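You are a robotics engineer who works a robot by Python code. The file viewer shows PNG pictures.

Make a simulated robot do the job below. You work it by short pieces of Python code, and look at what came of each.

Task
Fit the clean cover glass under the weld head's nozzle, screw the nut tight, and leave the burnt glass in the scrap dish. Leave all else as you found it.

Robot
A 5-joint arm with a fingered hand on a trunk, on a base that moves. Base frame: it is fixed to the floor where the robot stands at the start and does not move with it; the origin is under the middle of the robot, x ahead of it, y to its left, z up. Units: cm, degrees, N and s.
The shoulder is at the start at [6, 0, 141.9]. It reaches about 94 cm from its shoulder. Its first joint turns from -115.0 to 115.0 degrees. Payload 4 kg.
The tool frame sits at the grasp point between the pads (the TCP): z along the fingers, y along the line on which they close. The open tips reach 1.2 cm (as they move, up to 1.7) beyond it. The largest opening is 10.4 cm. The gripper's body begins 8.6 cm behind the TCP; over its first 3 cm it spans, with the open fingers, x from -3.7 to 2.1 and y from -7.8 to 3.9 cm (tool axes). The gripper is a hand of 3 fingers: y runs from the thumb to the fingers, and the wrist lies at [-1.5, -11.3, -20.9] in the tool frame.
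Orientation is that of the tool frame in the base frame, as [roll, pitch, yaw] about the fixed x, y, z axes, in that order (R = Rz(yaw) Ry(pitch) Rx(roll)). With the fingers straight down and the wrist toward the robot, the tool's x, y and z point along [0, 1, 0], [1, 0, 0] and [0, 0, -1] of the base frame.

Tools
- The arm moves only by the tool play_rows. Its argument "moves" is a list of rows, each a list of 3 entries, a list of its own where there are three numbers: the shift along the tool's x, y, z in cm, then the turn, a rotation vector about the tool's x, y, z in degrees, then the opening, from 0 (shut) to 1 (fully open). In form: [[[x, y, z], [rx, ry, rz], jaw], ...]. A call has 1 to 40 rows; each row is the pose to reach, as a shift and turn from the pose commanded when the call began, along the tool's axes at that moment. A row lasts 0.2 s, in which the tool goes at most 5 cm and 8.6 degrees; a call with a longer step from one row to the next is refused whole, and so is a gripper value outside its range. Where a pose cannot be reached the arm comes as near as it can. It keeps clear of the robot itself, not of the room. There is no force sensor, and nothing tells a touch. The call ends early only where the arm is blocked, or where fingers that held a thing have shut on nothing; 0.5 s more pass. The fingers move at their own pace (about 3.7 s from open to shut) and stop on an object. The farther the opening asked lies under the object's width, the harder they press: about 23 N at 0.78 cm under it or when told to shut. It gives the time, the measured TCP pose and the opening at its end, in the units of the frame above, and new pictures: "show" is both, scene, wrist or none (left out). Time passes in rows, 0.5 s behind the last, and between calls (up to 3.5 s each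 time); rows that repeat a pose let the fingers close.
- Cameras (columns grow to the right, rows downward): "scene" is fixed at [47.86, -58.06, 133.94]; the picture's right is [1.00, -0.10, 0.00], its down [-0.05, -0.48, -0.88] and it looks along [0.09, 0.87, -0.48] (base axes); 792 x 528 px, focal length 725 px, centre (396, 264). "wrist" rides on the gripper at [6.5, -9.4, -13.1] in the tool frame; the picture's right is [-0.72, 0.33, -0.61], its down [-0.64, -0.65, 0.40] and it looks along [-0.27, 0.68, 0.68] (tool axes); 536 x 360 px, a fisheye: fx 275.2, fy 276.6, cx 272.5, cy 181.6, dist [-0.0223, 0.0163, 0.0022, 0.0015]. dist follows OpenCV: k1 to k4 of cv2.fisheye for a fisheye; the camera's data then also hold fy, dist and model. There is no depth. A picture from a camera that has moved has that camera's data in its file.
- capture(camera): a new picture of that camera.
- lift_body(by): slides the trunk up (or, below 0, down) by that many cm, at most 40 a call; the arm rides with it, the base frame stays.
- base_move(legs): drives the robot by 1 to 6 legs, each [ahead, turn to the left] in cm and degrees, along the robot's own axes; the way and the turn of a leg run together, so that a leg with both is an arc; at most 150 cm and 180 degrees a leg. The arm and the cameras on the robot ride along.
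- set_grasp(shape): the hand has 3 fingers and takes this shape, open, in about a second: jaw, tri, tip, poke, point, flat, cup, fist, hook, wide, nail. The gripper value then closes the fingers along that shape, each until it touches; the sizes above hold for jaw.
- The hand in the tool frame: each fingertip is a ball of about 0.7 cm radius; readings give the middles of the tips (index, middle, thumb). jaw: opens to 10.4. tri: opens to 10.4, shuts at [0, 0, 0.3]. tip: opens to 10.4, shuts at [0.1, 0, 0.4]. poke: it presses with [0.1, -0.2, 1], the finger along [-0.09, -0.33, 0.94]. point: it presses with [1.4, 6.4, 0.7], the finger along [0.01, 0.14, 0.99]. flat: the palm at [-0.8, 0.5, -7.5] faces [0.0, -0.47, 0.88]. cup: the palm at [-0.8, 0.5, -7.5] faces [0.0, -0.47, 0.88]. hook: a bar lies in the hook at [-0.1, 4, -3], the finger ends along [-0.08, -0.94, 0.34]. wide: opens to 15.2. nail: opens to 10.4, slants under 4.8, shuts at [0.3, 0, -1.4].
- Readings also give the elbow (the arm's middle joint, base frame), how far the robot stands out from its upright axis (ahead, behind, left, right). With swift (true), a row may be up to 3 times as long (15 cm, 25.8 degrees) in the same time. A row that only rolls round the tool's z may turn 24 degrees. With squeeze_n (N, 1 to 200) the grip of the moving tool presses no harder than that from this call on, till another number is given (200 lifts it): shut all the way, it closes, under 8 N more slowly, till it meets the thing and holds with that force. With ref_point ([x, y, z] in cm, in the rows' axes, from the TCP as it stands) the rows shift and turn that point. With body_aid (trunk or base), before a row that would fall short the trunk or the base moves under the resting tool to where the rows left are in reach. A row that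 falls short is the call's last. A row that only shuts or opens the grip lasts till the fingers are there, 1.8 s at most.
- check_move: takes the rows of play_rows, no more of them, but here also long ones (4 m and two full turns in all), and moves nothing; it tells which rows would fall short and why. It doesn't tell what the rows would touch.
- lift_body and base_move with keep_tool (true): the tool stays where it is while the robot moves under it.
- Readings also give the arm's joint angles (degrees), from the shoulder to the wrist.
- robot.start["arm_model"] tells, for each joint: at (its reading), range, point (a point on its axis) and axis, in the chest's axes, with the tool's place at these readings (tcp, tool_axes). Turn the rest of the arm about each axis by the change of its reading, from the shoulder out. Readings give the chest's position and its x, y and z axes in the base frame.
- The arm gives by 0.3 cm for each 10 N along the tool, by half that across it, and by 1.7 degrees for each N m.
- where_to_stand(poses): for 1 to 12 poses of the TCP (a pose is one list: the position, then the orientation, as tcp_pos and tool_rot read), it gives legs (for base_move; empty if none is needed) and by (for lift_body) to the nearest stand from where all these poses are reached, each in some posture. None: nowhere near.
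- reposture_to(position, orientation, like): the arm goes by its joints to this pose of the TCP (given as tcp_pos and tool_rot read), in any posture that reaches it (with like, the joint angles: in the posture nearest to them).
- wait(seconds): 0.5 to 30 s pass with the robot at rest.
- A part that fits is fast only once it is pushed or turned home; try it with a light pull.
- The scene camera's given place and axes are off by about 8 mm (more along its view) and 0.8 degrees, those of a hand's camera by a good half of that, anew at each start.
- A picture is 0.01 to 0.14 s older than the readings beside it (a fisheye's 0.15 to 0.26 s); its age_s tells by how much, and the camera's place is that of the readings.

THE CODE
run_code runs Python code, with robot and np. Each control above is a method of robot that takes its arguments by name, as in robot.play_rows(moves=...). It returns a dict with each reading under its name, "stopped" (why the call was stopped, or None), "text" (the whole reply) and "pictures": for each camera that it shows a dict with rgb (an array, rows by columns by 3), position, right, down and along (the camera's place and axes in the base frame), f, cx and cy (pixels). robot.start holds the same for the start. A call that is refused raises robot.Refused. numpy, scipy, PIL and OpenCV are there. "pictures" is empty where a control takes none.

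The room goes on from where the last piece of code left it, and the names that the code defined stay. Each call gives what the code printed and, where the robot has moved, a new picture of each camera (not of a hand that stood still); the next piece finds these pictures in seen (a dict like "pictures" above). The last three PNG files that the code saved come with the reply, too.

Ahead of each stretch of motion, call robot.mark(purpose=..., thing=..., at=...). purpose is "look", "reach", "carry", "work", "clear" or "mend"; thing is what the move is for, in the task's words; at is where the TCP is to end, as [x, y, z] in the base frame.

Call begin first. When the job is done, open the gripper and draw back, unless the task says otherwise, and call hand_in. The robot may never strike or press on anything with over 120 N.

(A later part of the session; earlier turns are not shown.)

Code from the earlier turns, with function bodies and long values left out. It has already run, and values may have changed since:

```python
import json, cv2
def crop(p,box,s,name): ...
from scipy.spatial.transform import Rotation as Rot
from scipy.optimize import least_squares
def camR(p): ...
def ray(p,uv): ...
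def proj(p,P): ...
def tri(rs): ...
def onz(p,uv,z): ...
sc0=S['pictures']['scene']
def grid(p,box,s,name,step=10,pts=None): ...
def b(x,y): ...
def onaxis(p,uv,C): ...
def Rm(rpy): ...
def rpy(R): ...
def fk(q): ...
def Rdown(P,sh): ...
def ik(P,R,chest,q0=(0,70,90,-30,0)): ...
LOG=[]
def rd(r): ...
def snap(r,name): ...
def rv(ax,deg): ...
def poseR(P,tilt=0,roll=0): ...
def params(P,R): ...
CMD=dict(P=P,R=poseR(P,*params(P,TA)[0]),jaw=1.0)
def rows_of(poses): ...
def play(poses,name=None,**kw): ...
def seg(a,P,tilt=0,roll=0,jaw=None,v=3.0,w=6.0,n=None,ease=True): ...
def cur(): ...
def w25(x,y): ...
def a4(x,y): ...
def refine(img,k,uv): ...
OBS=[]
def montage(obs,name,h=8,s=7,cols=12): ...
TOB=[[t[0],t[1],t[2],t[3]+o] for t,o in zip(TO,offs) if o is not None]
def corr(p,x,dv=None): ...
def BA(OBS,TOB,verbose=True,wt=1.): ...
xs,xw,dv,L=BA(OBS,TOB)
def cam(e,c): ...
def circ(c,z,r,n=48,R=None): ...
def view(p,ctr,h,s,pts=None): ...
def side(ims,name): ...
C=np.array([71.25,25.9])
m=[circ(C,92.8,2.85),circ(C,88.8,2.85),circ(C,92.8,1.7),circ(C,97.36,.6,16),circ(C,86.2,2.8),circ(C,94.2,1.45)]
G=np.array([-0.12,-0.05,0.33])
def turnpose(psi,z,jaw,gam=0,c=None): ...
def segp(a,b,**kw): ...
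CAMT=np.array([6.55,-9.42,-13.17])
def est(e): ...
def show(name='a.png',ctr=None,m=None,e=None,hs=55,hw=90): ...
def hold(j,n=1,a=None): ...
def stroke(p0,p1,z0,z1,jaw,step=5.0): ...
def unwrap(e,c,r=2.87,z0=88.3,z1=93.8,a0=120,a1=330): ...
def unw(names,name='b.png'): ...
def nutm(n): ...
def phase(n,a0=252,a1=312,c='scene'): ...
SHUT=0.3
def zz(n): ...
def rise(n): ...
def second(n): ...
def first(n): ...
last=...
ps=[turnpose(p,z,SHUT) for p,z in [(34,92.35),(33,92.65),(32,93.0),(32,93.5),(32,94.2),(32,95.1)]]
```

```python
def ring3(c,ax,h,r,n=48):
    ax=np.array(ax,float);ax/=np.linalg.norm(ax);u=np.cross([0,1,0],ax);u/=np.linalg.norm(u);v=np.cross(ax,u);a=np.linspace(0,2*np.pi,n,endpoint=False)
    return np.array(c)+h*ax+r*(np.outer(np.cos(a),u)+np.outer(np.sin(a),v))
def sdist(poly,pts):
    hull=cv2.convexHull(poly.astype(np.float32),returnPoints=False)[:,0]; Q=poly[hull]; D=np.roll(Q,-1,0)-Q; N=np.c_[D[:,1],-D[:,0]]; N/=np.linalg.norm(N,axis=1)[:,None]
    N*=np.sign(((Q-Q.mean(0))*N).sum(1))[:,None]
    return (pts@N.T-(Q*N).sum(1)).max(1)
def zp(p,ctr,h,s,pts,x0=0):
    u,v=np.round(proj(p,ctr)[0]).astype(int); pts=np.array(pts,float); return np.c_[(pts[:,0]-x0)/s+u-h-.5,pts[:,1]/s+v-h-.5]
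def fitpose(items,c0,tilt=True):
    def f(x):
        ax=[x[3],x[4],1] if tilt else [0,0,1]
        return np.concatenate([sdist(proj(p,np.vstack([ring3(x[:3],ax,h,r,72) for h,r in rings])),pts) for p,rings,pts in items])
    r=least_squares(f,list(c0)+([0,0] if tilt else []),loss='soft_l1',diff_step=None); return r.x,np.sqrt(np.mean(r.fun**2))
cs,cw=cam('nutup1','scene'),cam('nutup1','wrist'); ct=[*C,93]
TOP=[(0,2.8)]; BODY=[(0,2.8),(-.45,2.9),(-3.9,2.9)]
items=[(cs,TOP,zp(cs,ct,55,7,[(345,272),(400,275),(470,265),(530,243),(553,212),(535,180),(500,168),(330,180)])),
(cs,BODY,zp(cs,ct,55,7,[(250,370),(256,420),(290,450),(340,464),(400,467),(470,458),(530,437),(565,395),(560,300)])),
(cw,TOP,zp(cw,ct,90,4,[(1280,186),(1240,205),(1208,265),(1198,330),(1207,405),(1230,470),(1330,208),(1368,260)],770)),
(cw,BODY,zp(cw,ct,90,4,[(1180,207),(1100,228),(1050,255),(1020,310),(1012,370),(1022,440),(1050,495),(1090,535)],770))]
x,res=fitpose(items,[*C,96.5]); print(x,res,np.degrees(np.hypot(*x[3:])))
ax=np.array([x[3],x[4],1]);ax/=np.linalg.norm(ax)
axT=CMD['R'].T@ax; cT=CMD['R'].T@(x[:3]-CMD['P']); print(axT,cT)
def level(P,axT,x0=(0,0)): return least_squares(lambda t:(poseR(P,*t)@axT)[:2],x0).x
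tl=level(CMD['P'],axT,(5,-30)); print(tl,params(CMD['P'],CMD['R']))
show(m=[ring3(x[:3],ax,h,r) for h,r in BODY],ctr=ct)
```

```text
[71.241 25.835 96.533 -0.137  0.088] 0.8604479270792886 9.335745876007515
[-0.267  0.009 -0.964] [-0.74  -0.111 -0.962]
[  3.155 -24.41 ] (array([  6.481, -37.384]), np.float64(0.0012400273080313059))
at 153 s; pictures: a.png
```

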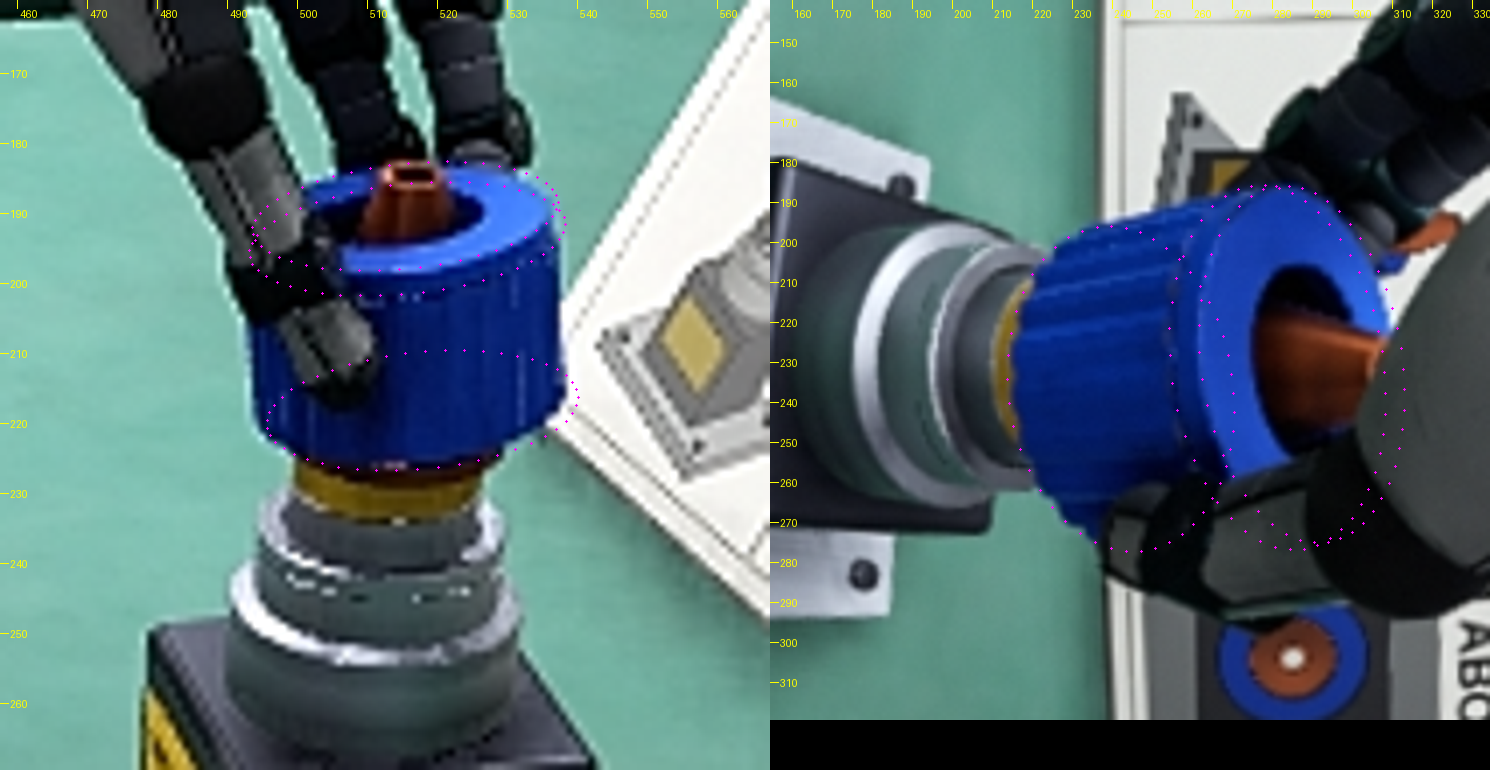

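```python
def path(a,pts,tl=None,jaw=None,v=3.5,v0=.8,v1=.6,acc=.9,rad=3.,tspan=(0,1),jspan=(0,1)):
    """rounded polyline from pose a through pts; tilt/roll and jaw change within given fractions of the way"""
    Pa,Ra,ja=a; t0=params(Pa,Ra)[0]; tl=t0 if tl is None else np.array(tl,float); jaw=ja if jaw is None else jaw
    Q=[np.array(Pa,float)]+[np.array(p,float) for p in pts]; D=[Q[0]]
    for i in range(1,len(Q)-1):
        u=Q[i-1]-Q[i];w=Q[i+1]-Q[i]; lu,lw=np.linalg.norm(u),np.linalg.norm(w); rr=rad[i-1] if np.ndim(rad) else rad
        A=Q[i]+u/lu*min(rr,lu*(.99 if i==1 else .5));B=Q[i]+w/lw*min(rr,lw*(.99 if i==len(Q)-2 else .5))
        D+=[(1-s)**2*A+2*s*(1-s)*Q[i]+s*s*B for s in np.linspace(0,1,15)]
    D=np.array(D+[Q[-1]]); Ls=np.r_[0,np.cumsum(np.linalg.norm(np.diff(D,axis=0),axis=1))]; Lt=Ls[-1]
    ss=np.linspace(0,Lt,600); vv=np.minimum(v,np.minimum(np.sqrt(v0**2+2*acc*ss*np.minimum(1,ss/4)),np.sqrt(v1**2+2*acc*(Lt-ss)*np.minimum(1,(Lt-ss)/6))))
    T=np.r_[0,np.cumsum(np.diff(ss)/vv[1:])]; n=int(np.ceil(T[-1])); out=[]
    for i in range(1,n+1):
        s=np.interp(T[-1]*i/n,T,ss); P=np.array([np.interp(s,Ls,D[:,k]) for k in range(3)])
        f=np.clip((s/Lt-tspan[0])/(tspan[1]-tspan[0]),0,1); g=np.clip((s/Lt-jspan[0])/(jspan[1]-jspan[0]),0,1)
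        out.append((P,poseR(P,*(t0+(tl-t0)*f)),ja+(jaw-ja)*g))
    return out
def tcp_for(X,off,tl=(0,0)):
    P=np.array(X,float)
    for _ in range(4): P=np.array(X,float)-poseR(P,*tl)@off
    return P
NUT=np.array([80.5,10.]); tl=np.array([3.3,-25.])
pA=tcp_for([*C,104.5],cT,tl); pB=tcp_for([*NUT,97],cT,tl); pC=tcp_for([*NUT,84.7],cT,tl)
pM=tcp_for([75.3,19,104.5],cT,tl)
ps=path(cur(),[pA,pM,pB,pC],tl=tl,rad=[2.5,4,5],tspan=(0.01,.1))
print(len(ps),robot.check_move(moves=rows_of(ps))['text'])
play(ps,'nutlow')
top=CMD['P']+CMD['R']@cT; ax=CMD['R']@axT
show(m=[ring3(top,ax,h,r) for h,r in BODY],ctr=top-[0,0,2])
side([view(cam('nutlow','scene'),[*C,92],48,12)],'b.png')
```

```text
16 every row is in reach
fingertips at the last pose, as now bent (base frame): [[82.6, 12.4, 83.0], [83.4, 10.9, 83.5], [77.5, 8.4, 83.3]]
nutlow t 157.0 tcp [80.32, 10.28, 83.55] dP [-0.054 -0.168 -0.023] dR [ 0.007 -0.279 -0.246] w 4.72 tips [[0.56, 2.97, 0.32], [-1.04, 2.98, 0.37], [0.14, -3.46, 0.3]] q [-11.1, 56.5, 0.0, 109.8, 0.0, -26.8, -24.9] chest [20.6, 0.2, 121.84] stop None
at 157 s; pictures: scene, wrist, a.png, b.png
```

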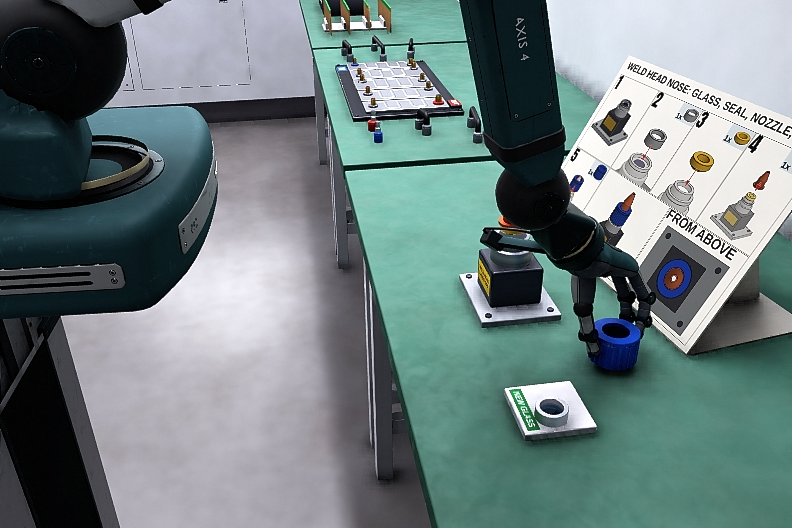

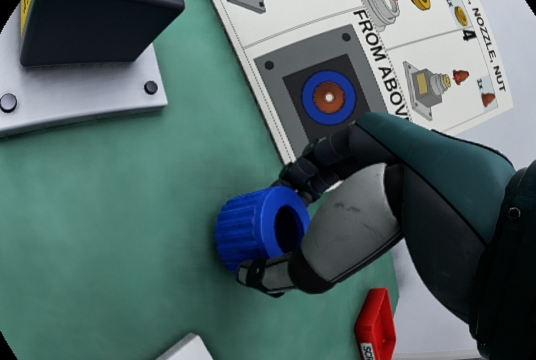

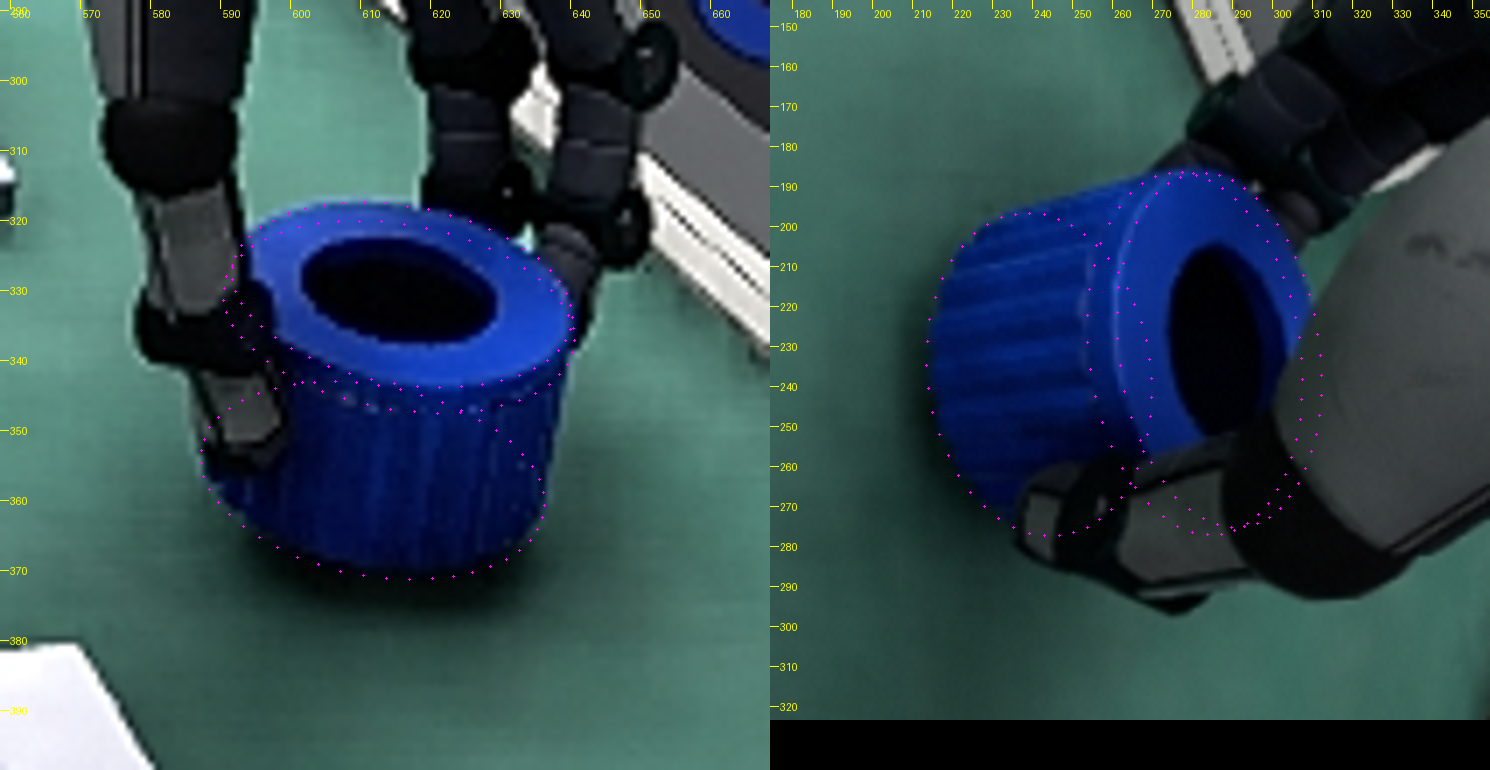

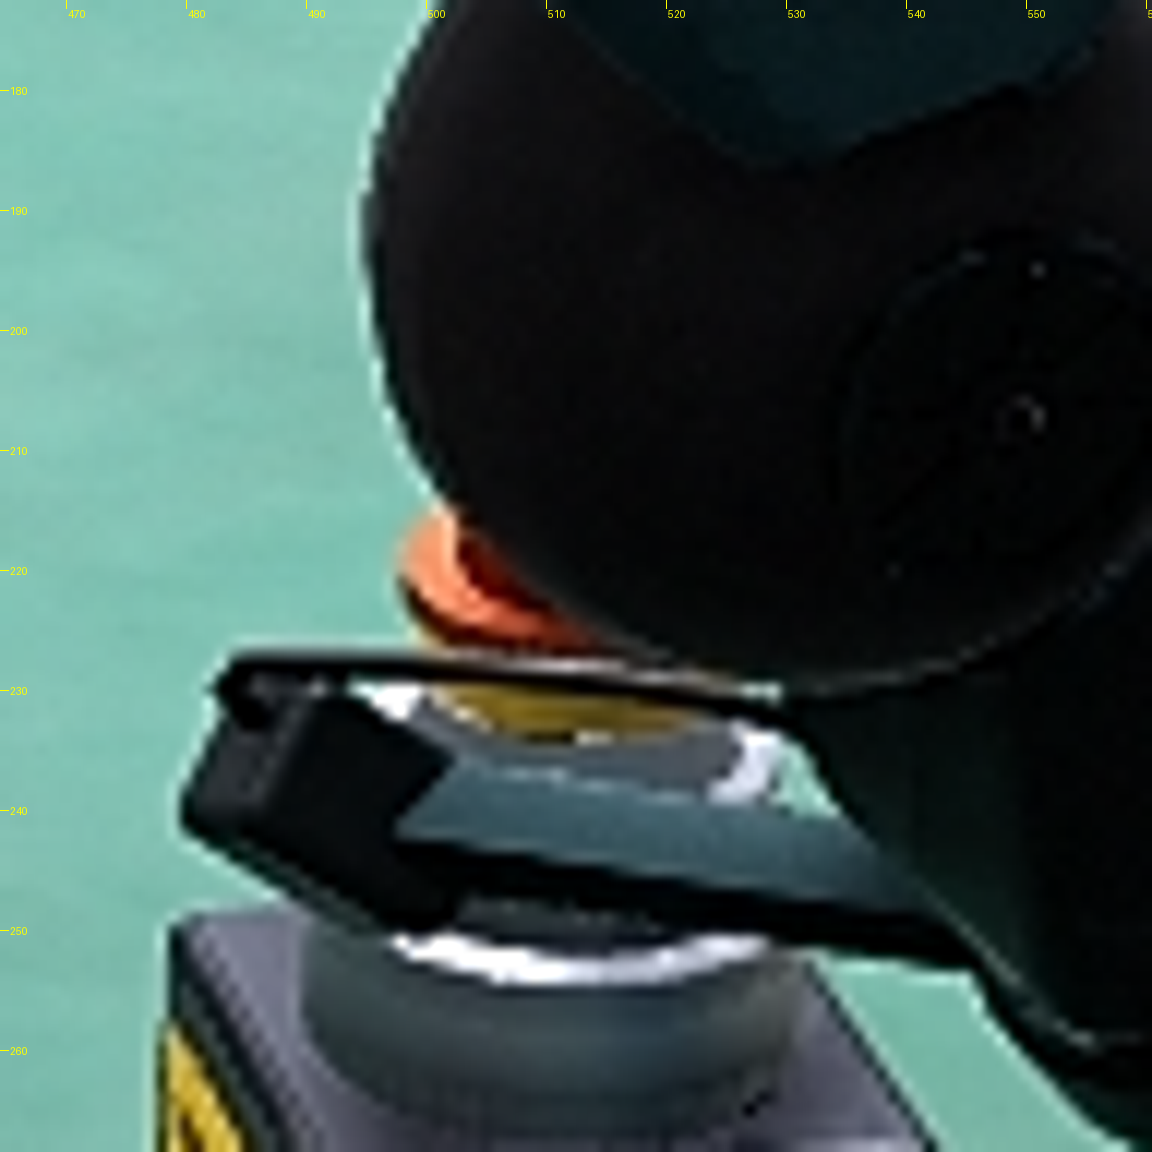

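```python
def dz(a,d,n=None,jaw=None,step=.4):
    n=n or int(np.ceil(abs(d)/step)); return [(a[0]+[0,0,d*i/n],a[1],a[2] if jaw is None else jaw) for i in range(1,n+1)]
play(dz(cur(),-0.87,3),'nutdown')
robot.mark(purpose='clear',thing='nut',at=[float(v) for v in CMD['P']+[0,0,5]])
play(hold(0.66,1),'nutfree')
robot.mark(purpose='reach',thing='nozzle',at=[71.25,26,99.5])
pN=tcp_for([*C,99.8],G)
ps=path(cur(),[CMD['P']+[0,0,12],[75,19,102.5],pN+[0,0,2.4],pN],tl=(0,0),jaw=.5,rad=[5,4,2],tspan=(.12,.8),jspan=(.3,.8))
play(ps,'overnoz')
show(ctr=[*C,93],hs=38,hw=57)
side([view(cam(n,'scene'),[*NUT,82],35,7,[circ(NUT,83.9,2.8),circ(NUT,80,2.9)]) for n in ('nutdown','nutfree','overnoz')],'b.png')
```

```text
nutdown t 157.9 tcp [80.37, 10.28, 82.81] dP [-0.004 -0.168  0.107] dR [ 0.007 -0.279 -0.246] w 4.77 tips [[0.56, 2.97, 0.32], [-1.04, 2.98, 0.37], [-0.02, -3.4, 0.26]] q [-11.1, 58.0, 0.0, 109.0, 0.0, -27.4, -24.9] chest [20.6, 0.2, 121.84] stop None
nutfree t 159.0 tcp [80.35, 10.28, 82.8] dP [-0.024 -0.168  0.097] dR [ 0.007 -0.279 -0.246] w 6.9 tips [[0.57, 4.13, 0.34], [-1.05, 4.13, 0.41], [-0.06, -4.39, 0.3]] q [-11.1, 58.0, 0.0, 109.0, 0.0, -27.4, -24.9] chest [20.59, 0.2, 121.84] stop None
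overnoz t 162.4 tcp [71.22, 25.97, 100.0] dP [-0.016 -0.059 -0.13 ] dR [ 0.04   0.136 -0.203] w 5.19 tips [[0.55, 3.3, 0.42], [-1.1, 3.32, 0.39], [0.07, -3.35, 0.25]] q [-28.5, 28.6, 0.0, 121.9, 0.0, -7.4, 0.0] chest [20.6, 0.21, 121.84] stop None
at 162 s; pictures: scene, wrist, a.png, b.png
```

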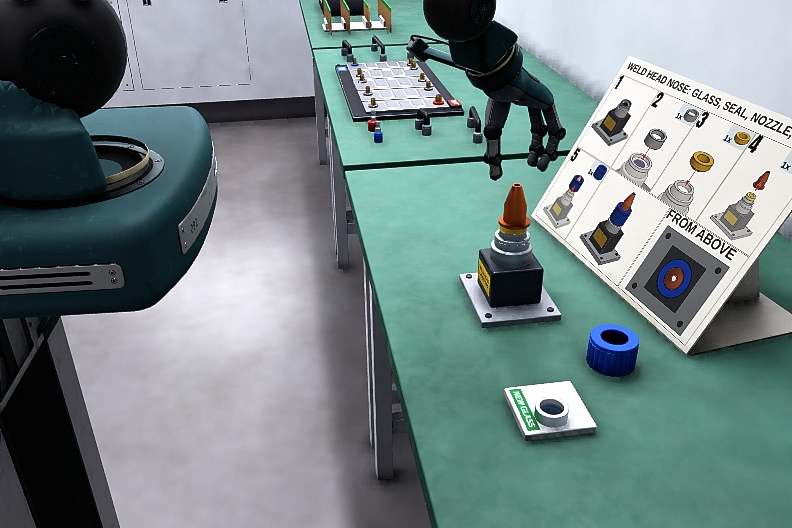

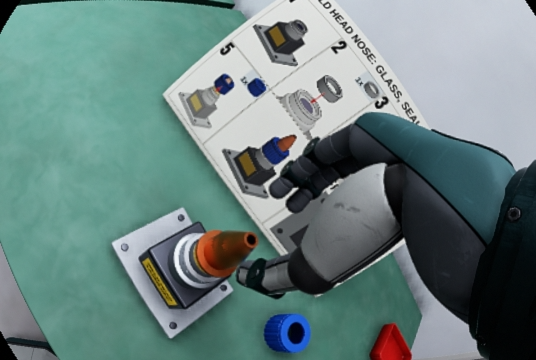

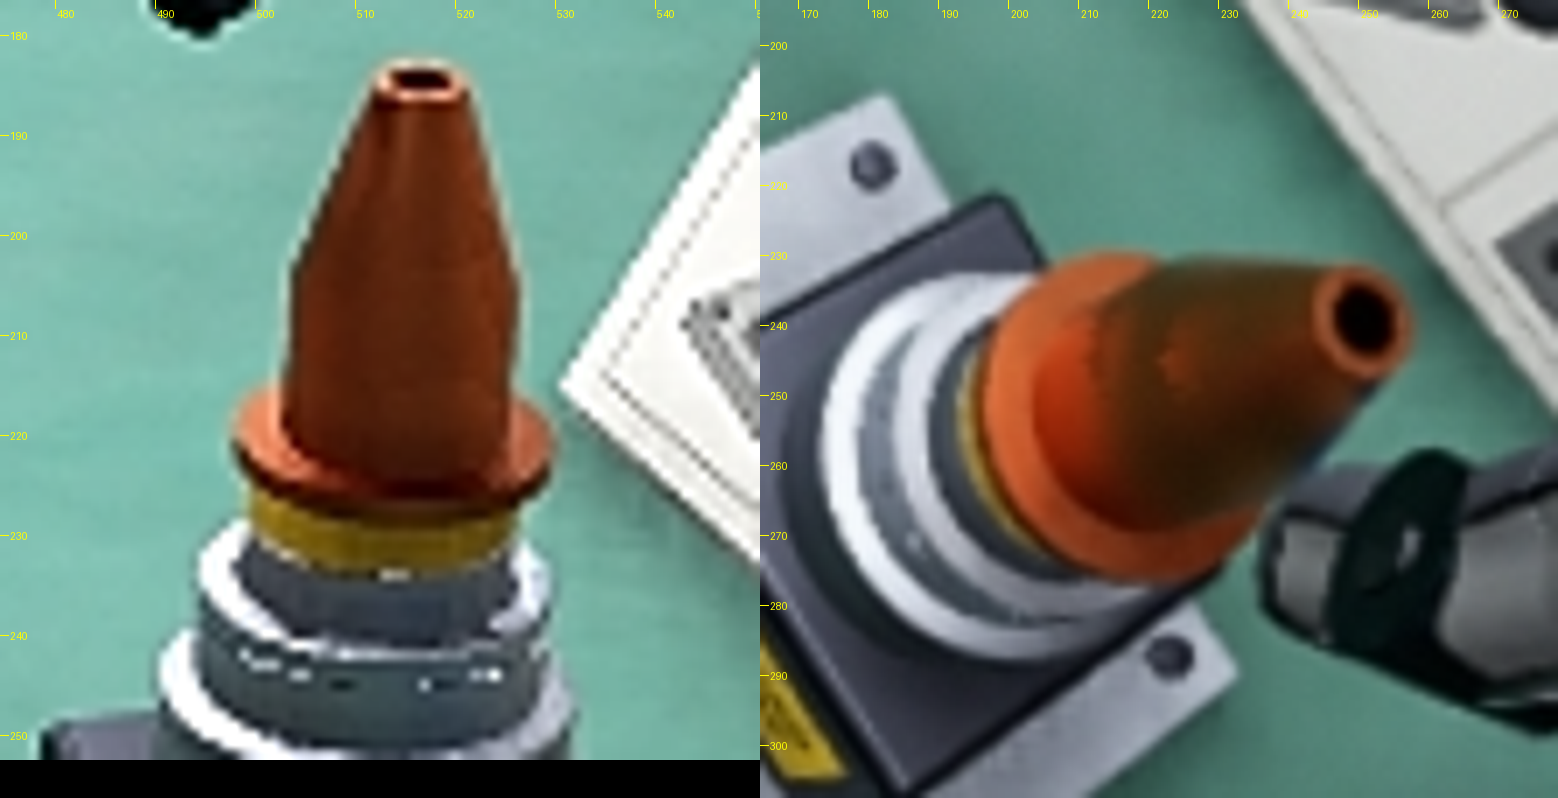

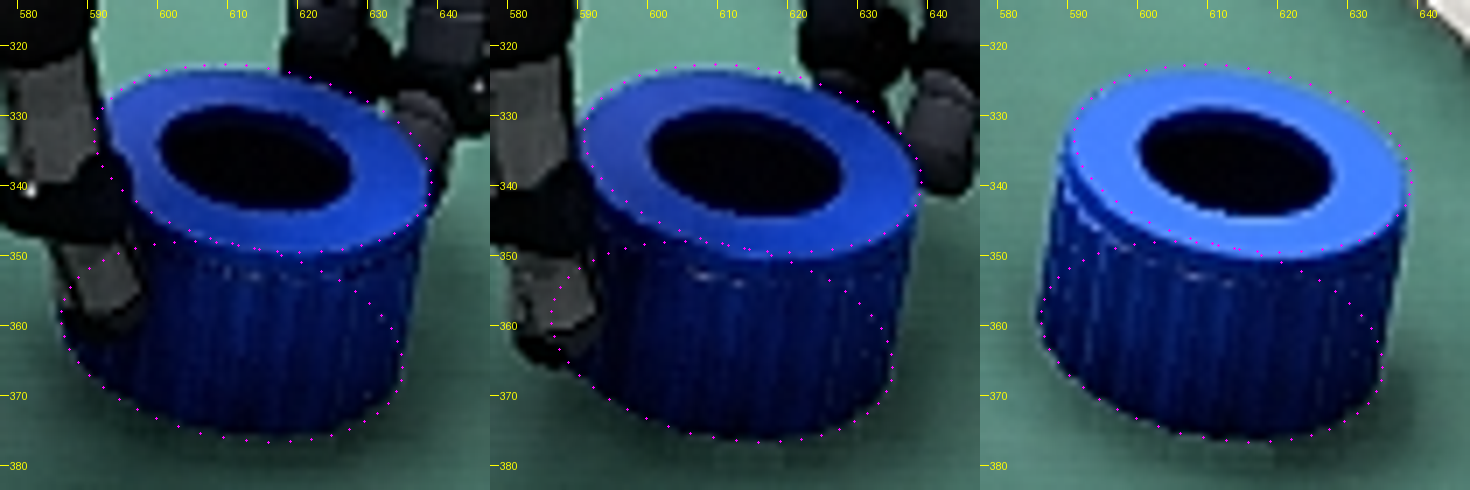

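```python
def blob(img,uv,rad=5,dark=True):
    g=cv2.cvtColor(img,cv2.COLOR_RGB2GRAY).astype(float); uv=np.array(uv,float)
    for _ in range(4):
        u,v=np.round(uv).astype(int)
        if u<rad+2 or v<rad+2 or u>g.shape[1]-rad-3 or v>g.shape[0]-rad-3: return None
        U,V=np.meshgrid(np.arange(u-rad-1,u+rad+2),np.arange(v-rad-1,v+rad+2)); B=g[V,U]; d=np.hypot(U-uv[0],V-uv[1])
        ringv=B[(d>rad-.7)&(d<rad+.7)]; bg=np.median(ringv); lo=B[d<rad].min()
        w=np.clip((bg-B-.15*(bg-lo))/(.4*(bg-lo)+1e-6),0,1)*(d<rad)
        if w.sum()<2: return None
        uv=np.array([(U*w).sum(),(V*w).sum()])/w.sum()
    return uv if (ringv.std()<.17*(bg-lo) and bg-lo>25) else None
def fkcam(e):
    P,R=est(e); q=dict(e['wrist']); q['position']=P+R@CAMT; q['right'],q['down'],q['along']=(R@CAMR).T; return q
CAMR=Rot.from_matrix([Rm(e['tool_rot']).T@camR(e['wrist']) for e in LOG]).mean().as_matrix()
CAMT=np.mean([Rm(e['tool_rot']).T@(e['wrist']['position']-np.array(e['tcp_pos'])) for e in LOG],0)
CH=np.mean([np.array(e['tcp_pos'])-fk(e['joint angles'])[0] for e in LOG[5:]],0); print(CAMT,CH,np.std([np.array(e['tcp_pos'])-fk(e['joint angles'])[0] for e in LOG[5:]],0))
def detect(e):
    p=corr(fkcam(e),xw); out=[]
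    for k in L:
        if k[0] in 'sd' and k!='dC':
            uv=proj(p,L[k])[0]; dist=np.linalg.norm(L[k]-p['position']); rad=int(np.ceil(.42*275/dist+2))
            q=blob(p['rgb'],uv,rad)
            if q is not None and np.linalg.norm(q-uv)<4: out.append([e['name'],'wrist',k,q])
    return out
E={e['name']:dict(e) for e in LOG}
new=[]
for n in ['atnut','s1a','s1b','s3','s5a','s8b','s12a','s12b','nutup1','nutlow','nutfree','overnoz']:
    d=detect(E[n]); new+=d; E[n]['wrist']=fkcam(E[n])
E['lowered']['wrist']=fkcam(E['lowered'])
montage(new,'b.png')
xs,xw,dv,L=BA(OBS+new,TOB)
```

```text
[  6.545  -9.344 -13.173] [ 20.605  -0.068 121.987] [0.065 0.086 0.069]
cost 185.31811654624028 188
xs [ 0.03   0.266 -0.984 -0.227 -0.328  0.411] [0.153 0.168 0.15  0.127 0.106 0.09 ]
xw [-0.379  0.327 -0.287 -0.59   0.345 -0.026] [0.057 0.055 0.07  0.092 0.09  0.075]
atnut [-0.031 -0.02  -0.054 -0.08   0.061  0.174]
driven [-0.     0.058  0.03   0.038 -0.024  0.04 ]
lowered [-0.02  -0.037 -0.05  -0.029 -0.005 -0.043]
nutfree [-0.041  0.013 -0.045 -0.013  0.025  0.021]
nutlow [ 0.001 -0.017  0.008 -0.004 -0.005 -0.016]
nutup1 [ 0.009 -0.014 -0.085 -0.012  0.053  0.033]
overnoz [-0.063 -0.031  0.159  0.021 -0.067 -0.102]
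s12a [ 0.036  0.077  0.037  0.048 -0.034  0.025]
s12b [ 0.005  0.037  0.013  0.022 -0.008  0.015]
s1a [ 0.028 -0.022 -0.006 -0.01  -0.015 -0.017]
s5a [ 0.016  0.104  0.017  0.071 -0.017 -0.012]
start [-0.026  0.053 -0.03   0.023  0.055  0.093]
way1 [-0.024 -0.182 -0.022 -0.15  -0.055 -0.093]
way2 [ 0.057 -0.057 -0.024  0.035  0.058 -0.14 ]
cL [81.138 50.666 80.929] [0.21  0.288 0.271]
cR [89.967  9.946 80.553] [0.145 0.097 0.13 ]
dBL [88.271 23.299 82.618] [0.095 0.067 0.097]
dBR [90.375 13.532 82.647] [0.099 0.066 0.09 ]
dC [91.306 18.851 86.099] [0.101 0.074 0.095]
dTL [92.256 24.165 89.594] [0.094 0.07  0.088]
dTR [94.294 14.376 89.671] [0.103 0.075 0.086]
kFR [77.049 19.678 80.962] [0.089 0.071 0.097]
kNL [65.412 31.811 80.961] [0.067 0.067 0.098]
kNR [66.228 19.04  80.965] [0.069 0.056 0.096]
pFL [73.922  5.838 80.937] [0.078 0.062 0.072]
pFR [74.434 -2.009 80.937] [0.081 0.06  0.072]
pNL [66.038  5.436 80.926] [0.067 0.056 0.071]
pNR [66.603 -2.478 80.939] [0.071 0.057 0.071]
sFL [75.218 31.316 81.182] [0.072 0.061 0.095]
sFR [75.876 20.764 81.188] [0.074 0.054 0.094]
sNL [66.666 30.786 81.185] [0.06  0.054 0.095]
sNR [67.32  20.236 81.184] [0.063 0.047 0.093]
tip [71.21  25.734 97.437] [0.062 0.055 0.074]
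centre [71.27  25.775 81.185]
at 162 s; pictures: b.png
```

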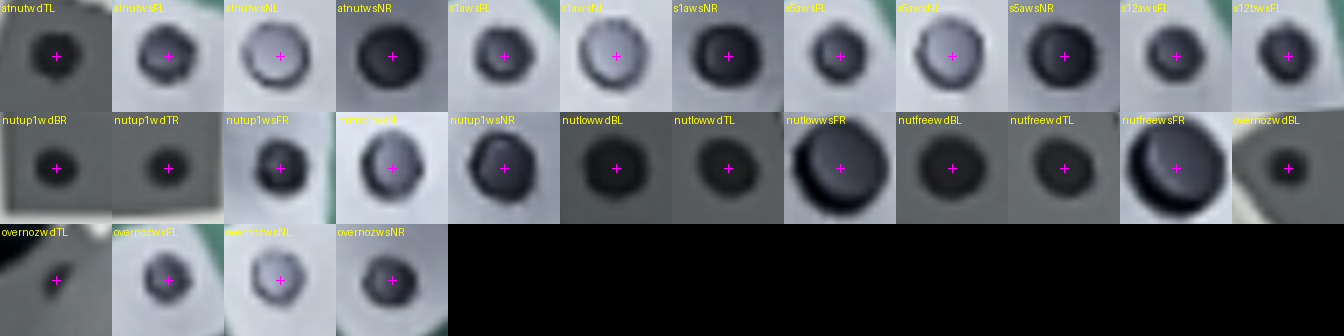

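```python
def detect(e):
    p=corr(fkcam(e),xw); out=[]
    for k in L:
        if k[0] in 'sd' and k!='dC':
            uv=proj(p,L[k])[0]; dist=np.linalg.norm(L[k]-p['position']); rad=int(np.ceil(.42*275/dist+1.8))
            q=blob(p['rgb'],uv,rad)
            if q is not None and np.linalg.norm(q-uv)<5 and not (q[0]>262 and 130<q[1]<292): out.append([e['name'],'wrist',k,q])
    return out
E={e['name']:dict(e) for e in LOG}
new=[]
for n in ['atnut','s1a','s1b','s2','s3','s4a','s4b','s5a','s5b','s6b','s8b','s12a','s12b','s14b','nutup1','nutlow','nutfree','overnoz','way3']:
    d=detect(E[n]) if n!='way3' else []; new+=d
    if n!='way3': E[n]['wrist']=fkcam(E[n])
E['lowered']['wrist']=fkcam(E['lowered'])
montage(new,'b.png')
xs,xw,dv,L=BA(OBS+new,TOB)
```

```text
cost 376.97367092353494 216
xs [-0.079  0.384 -0.99  -0.086 -0.189  0.363] [0.15  0.162 0.149 0.12  0.102 0.088]
xw [-0.23   0.191 -0.277 -0.662  0.302  0.127] [0.053 0.049 0.066 0.092 0.089 0.073]
atnut [-0.035 -0.022  0.    -0.09   0.014  0.212]
driven [-0.012  0.06   0.009  0.036 -0.001  0.043]
lowered [-0.009 -0.109 -0.017 -0.076 -0.055 -0.03 ]
nutfree [-0.001 -0.033 -0.007 -0.003  0.008 -0.03 ]
nutlow [ 0.045 -0.063  0.043  0.005 -0.021 -0.067]
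nutup1 [ 0.098 -0.131 -0.055 -0.1   -0.026  0.047]
overnoz [-0.007 -0.064  0.039 -0.056 -0.005  0.017]
s12a [ 0.034  0.062  0.033  0.039 -0.032  0.02 ]
s12b [ 0.017  0.     0.013  0.002 -0.014 -0.002]
s14b [-0.041  0.048 -0.004  0.022  0.02   0.02 ]
s1a [ 0.04  -0.075 -0.007 -0.052 -0.021  0.025]
s1b [-0.055  0.06  -0.032  0.069  0.077 -0.061]
s2 [-0.037  0.072  0.008  0.034  0.015  0.025]
s3 [-0.045  0.076  0.006  0.036  0.019  0.028]
s4a [-0.006  0.132  0.006  0.106 -0.01  -0.072]
s4b [-0.058 -0.04  -0.064  0.017  0.07  -0.09 ]
s5a [ 0.034  0.032  0.016  0.017 -0.027  0.025]
s5b [-0.03   0.1    0.023  0.05   0.008  0.031]
s6b [-0.067  0.008 -0.038  0.036  0.039 -0.097]
s8b [-0.026  0.055  0.007  0.027  0.01   0.019]
start [-0.036  0.062 -0.058  0.021  0.099  0.105]
way1 [-0.028 -0.194 -0.032 -0.19  -0.088 -0.067]
way2 [ 0.066 -0.1   -0.009 -0.009  0.002 -0.126]
cL [81.273 50.57  81.187] [0.206 0.287 0.264]
cR [90.052  9.899 80.736] [0.143 0.093 0.126]
dBL [88.386 23.264 82.819] [0.092 0.063 0.091]
dBR [90.469 13.483 82.826] [0.096 0.06  0.085]
dC [91.404 18.792 86.286] [0.098 0.069 0.089]
dTL [92.334 24.072 89.801] [0.091 0.065 0.082]
dTR [94.386 14.318 89.847] [0.101 0.07  0.081]
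kFR [77.17  19.651 81.13 ] [0.085 0.066 0.092]
kNL [65.559 31.804 81.13 ] [0.062 0.062 0.093]
kNR [66.348 19.025 81.132] [0.064 0.05  0.091]
pFL [74.025  5.815 81.079] [0.076 0.056 0.068]
pFR [74.515 -2.04  81.078] [0.079 0.053 0.068]
pNL [66.14   5.418 81.067] [0.065 0.049 0.067]
pNR [66.68  -2.507 81.078] [0.069 0.051 0.067]
sFL [75.305 31.326 81.329] [0.064 0.054 0.087]
sFR [76.077 20.824 81.35 ] [0.068 0.046 0.085]
sNL [66.752 30.698 81.332] [0.051 0.047 0.087]
sNR [67.495 20.205 81.346] [0.057 0.038 0.085]
tip [71.336 25.695 97.613] [0.059 0.049 0.068]
centre [71.407 25.763 81.339]
at 162 s; pictures: b.png
```

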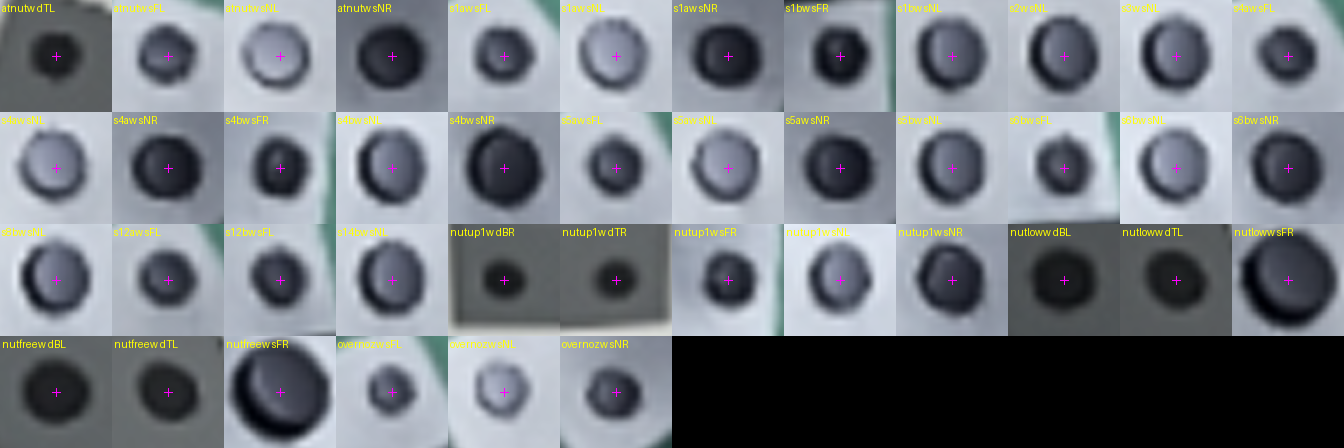

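```python
from scipy.ndimage import map_coordinates
def blob(img,uv,rad=5):
    g=cv2.cvtColor(img,cv2.COLOR_RGB2GRAY).astype(float); uv=np.array(uv,float)
    if min(uv)<rad+2 or uv[0]>g.shape[1]-rad-3 or uv[1]>g.shape[0]-rad-3: return None
    a=np.linspace(0,2*np.pi,32,endpoint=False); rr=np.arange(max(1,rad*.35),rad+1.2,.1)
    for _ in range(4):
        B=map_coordinates(g,[uv[1]+np.outer(np.sin(a),rr),uv[0]+np.outer(np.cos(a),rr)],order=3)
        d=np.gradient(B,axis=1); re=rr[d.argmax(1)]
        A=np.c_[np.ones(32),np.cos(a),np.sin(a),np.cos(2*a),np.sin(2*a)]
        c=least_squares(lambda c:A@c-re,[np.median(re),0,0,0,0],loss='cauchy',f_scale=.25).x; uv=uv+c[1:3]
    return uv if np.mean(abs(A@c-re)<.35)>.8 and np.median(d.max(1))>1 else None
xs,xw,dv,L=BA(OBS,TOB,False)
new=[]
for n in ['atnut','s1a','s1b','s3','s4a','s5a','s5b','s6b','s12b','s14b','nutup1','nutlow','nutfree','overnoz']:
    new+=detect([e for e in LOG if e['name']==n][0])
montage(new,'b.png')
xs,xw,dv,L=BA(OBS+new,TOB)
```

```text
cost 168.48626493452025 192
xs [ 0.015  0.251 -1.037 -0.234 -0.302  0.4  ] [0.153 0.167 0.151 0.127 0.105 0.089]
xw [-0.341  0.323 -0.247 -0.549  0.277 -0.032] [0.056 0.054 0.07  0.092 0.09  0.075]
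atnut [-0.034 -0.024 -0.045 -0.076  0.052  0.164]
driven [ 0.     0.059  0.029  0.039 -0.023  0.04 ]
lowered [-0.031 -0.043 -0.023 -0.021 -0.028 -0.059]
nutfree [-0.061  0.004 -0.029  0.001  0.02   0.009]
nutlow [-0.014 -0.029  0.029  0.011 -0.011 -0.034]
nutup1 [ 0.009 -0.029 -0.086 -0.032  0.04   0.038]
overnoz [-0.005 -0.013  0.047 -0.015 -0.013  0.008]
s12b [ 0.01   0.04   0.018  0.024 -0.013  0.015]
s1a [ 0.028 -0.024 -0.009 -0.011 -0.016 -0.009]
s4a [ 0.042  0.059  0.038  0.037 -0.038  0.018]
s5a [ 0.014  0.097  0.02   0.066 -0.018 -0.003]
s6b [-0.028  0.081  0.005  0.043  0.023 -0.02 ]
start [-0.025  0.044 -0.034  0.017  0.062  0.079]
way1 [-0.029 -0.19  -0.017 -0.145 -0.06  -0.11 ]
way2 [ 0.048 -0.065 -0.002  0.036  0.042 -0.157]
cL [81.207 50.749 80.898] [0.211 0.29  0.272]
cR [90.037  9.97  80.536] [0.146 0.097 0.13 ]
dBL [88.355 23.341 82.597] [0.098 0.068 0.098]
dBR [90.443 13.554 82.629] [0.1   0.065 0.09 ]
dC [91.375 18.875 86.089] [0.102 0.074 0.095]
dTL [92.308 24.166 89.613] [0.096 0.07  0.088]
dTR [94.367 14.4   89.661] [0.104 0.074 0.086]
kFR [77.101 19.695 80.952] [0.09  0.071 0.097]
kNL [65.451 31.833 80.951] [0.067 0.066 0.098]
kNR [66.272 19.049 80.954] [0.069 0.055 0.096]
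pFL [73.966  5.843 80.93 ] [0.078 0.061 0.072]
pFR [74.482 -2.008 80.93 ] [0.081 0.059 0.071]
pNL [66.08   5.434 80.92 ] [0.068 0.055 0.071]
pNR [66.641 -2.485 80.933] [0.071 0.057 0.071]
sFL [75.261 31.376 81.171] [0.071 0.059 0.094]
sFR [75.928 20.793 81.175] [0.073 0.053 0.093]
sNL [66.697 30.807 81.169] [0.059 0.053 0.095]
sNR [67.354 20.242 81.169] [0.063 0.046 0.092]
tip [71.253 25.739 97.448] [0.063 0.054 0.073]
centre [71.31  25.805 81.171]
at 162 s; pictures: b.png
```

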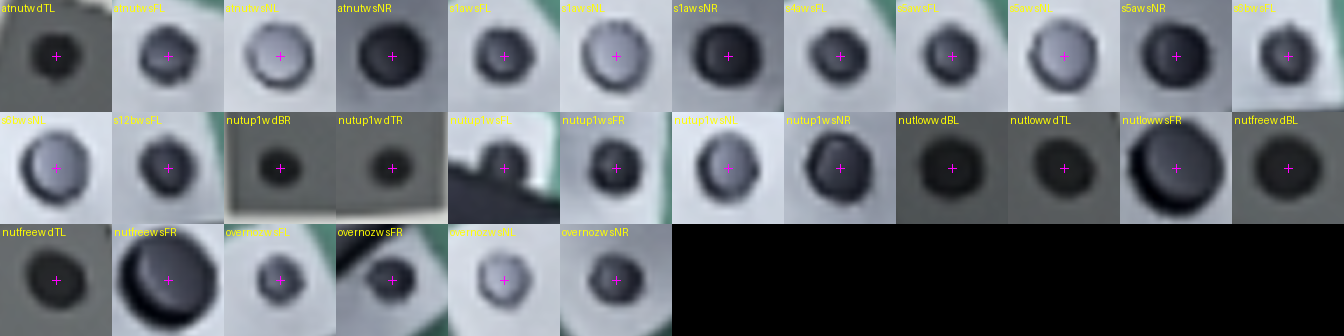

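```python
_cc={}
def ent(n): return [x for x in LOG if x['name']==n][-1] if isinstance(n,str) else n
def cam(e,c):
    e=ent(e)
    if c=='scene': return corr(e[c],xs)
    if e['name'] in dv: return corr(E[e['name']]['wrist'],xw,dv[e['name']])
    if id(e) not in _cc:
        p=fkcam(e); ob=detect(e)
        f=lambda d:np.r_[d[:3]/.06,d[3:]/.07,np.ravel([(proj(corr(p,xw,d),L[o[2]])[0]-o[3])/.4 for o in ob])]
        d=least_squares(f,np.zeros(6),loss='soft_l1').x; _cc[id(e)]=corr(p,xw,d); e['dv']=d; e['nob']=len(ob)
    return _cc[id(e)]
cs_old=corr(sc0,np.array([0.092,0.204,-1.048,-0.28,-0.379,0.377])); cw_old=corr(ent('overnoz')['wrist'],np.array([-0.421,0.398,-0.218,-0.412,0.146,-0.035]))
cs,cw=cam('overnoz','scene'),cam('overnoz','wrist')
Zs=lambda p:zp(cs_old,[*C,93],38,10,p); Zw=lambda p:zp(cw_old,[*C,93],57,7,p,760)
def fitring(items,x0,fixc=None):
    def f(x):
        c=x[:2] if fixc is None else fixc
        return np.concatenate([sdist(proj(p,circ(c,x[2],x[3],90)),pts) for p,pts in items])
    r=least_squares(f,x0); return r.x,round(float(np.sqrt(np.mean(r.fun**2))),2)
rings=dict(
flange=([(232,425),(245,395),(260,465),(320,489),(400,498),(480,490),(540,465),(555,438),(535,405)],[(984,395),(1005,315),(1060,265),(1115,253),(1000,480),(1060,555),(1140,581),(1215,560)],92.3,2.1),
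flangeb=([(270,490),(330,512),(395,520),(470,513),(525,490)],[],92,2.1),
sealb=([(249,510),(280,548),(330,567),(385,573),(450,568),(500,548),(518,520)],[(958,410),(967,365),(975,490),(1015,540)],91,1.8),
neckin=([(236,570),(260,612),(310,635),(380,643),(450,642),(505,618)],[(927,420),(940,360),(945,500),(990,555),(1050,580)],90,1.85),
neck=([(198,575),(225,530),(225,622),(290,650),(375,661),(470,652),(530,625),(550,585)],[(892,425),(908,340),(960,285),(910,510),(960,578),(1030,612),(1090,615)],90,2.3),
should=([(160,675),(190,725),(260,755),(575,705)],[(822,445),(840,360),(890,295),(845,550),(910,630),(1000,661),(1070,650)],88.5,2.7))
for k,(a_,b_,z,r_) in rings.items():
    it=[(cs,Zs(a_))]+([(cw,Zw(b_))] if b_ else [])
    print(k,fitring(it,[*C,z,r_]),fitring(it,[*C,z,r_],[71.3,25.78]))
print('tip',tri([ray(cs,Zs([(420,79)])[0]),ray(cw,Zw([(1364,320)])[0])]))
```

```text
flange (array([71.349, 25.74 , 92.389,  2.079]), 0.28) (array([ 71.25 , -93.562,  92.396,   2.063]), 0.45)
flangeb (array([ 61.304, -10.333, 109.992,   1.159]), 0.02) (array([  71.25 , -212.56 ,   92.069,    2.055]), 0.06)
sealb (array([71.303, 25.799, 91.154,  1.815]), 0.2) (array([  71.25 , 1565.816,   91.166,    1.821]), 0.21)
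neckin (array([71.38 , 25.832, 90.108,  1.897]), 0.16) (array([ 71.25 , 614.347,  90.113,   1.844]), 0.36)
neck (array([71.316, 25.855, 90.107,  2.351]), 0.28) (array([  71.25 , -797.981,   90.148,    2.353]), 0.49)
should (array([71.293, 25.817, 88.621,  2.79 ]), 0.34) (array([  71.25 , -323.789,   88.621,    2.793]), 0.41)
tip (array([71.359, 25.737, 97.397]), [0.02, 0.02])
at 162 s; pictures: none, as the robot has not moved
```

```python
print(est(LOG[-1])[0]-CMD['P'])
CMD['P']=CMD['P']+[-0.04,-0.09,-0.02]; SH=np.array([26.61,-0.08])
C=np.array([71.3,25.81])
GS=np.array([-0.13,0.02,0.35])
p=tcp_for([71.35,25.75,93.5],GS)
robot.mark(purpose='reach',thing='nozzle',at=[float(v) for v in p])
play(path(cur(),[p],jaw=.41,v=1.6),'atnoz')
play(hold(0.1,2),'nozgrip',squeeze_n=8)
NOZ=[(0,2.08),(.32,2.08),(2.3,1.5),(5.35,.6)]
mn=[circ([71.355,25.74],92.07+h,r) for h,r in NOZ]
show(m=mn,ctr=[*C,93],hs=38,hw=57); show('b.png',m=mn,ctr=[*C,93],hs=38,hw=57,e=ent('atnoz'))
```

```text
[-0.038 -0.126 -0.114]
atnoz t 164.1 tcp [71.26, 25.77, 93.84] dP [-0.01  -0.085 -0.01 ] dR [ 0.044  0.138 -0.078] w 4.25 tips [[0.55, 2.86, 0.33], [-1.17, 2.9, 0.4], [0.08, -3.02, 0.34]] q [-28.5, 38.0, 0.0, 120.6, 0.0, -15.6, 0.0] chest [20.58, 0.2, 121.84] stop None
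nozgrip t 165.3 tcp [71.26, 25.79, 93.83] dP [-0.01  -0.065 -0.02 ] dR [ 0.044  0.138 -0.078] w 2.13 tips [[0.58, 1.71, 0.45], [-1.11, 1.75, 0.39], [0.04, -2.12, 0.28]] q [-28.5, 38.0, 0.0, 120.6, 0.0, -15.6, 0.0] chest [20.59, 0.21, 121.84] stop None
at 165 s; pictures: scene, wrist, a.png, b.png
```

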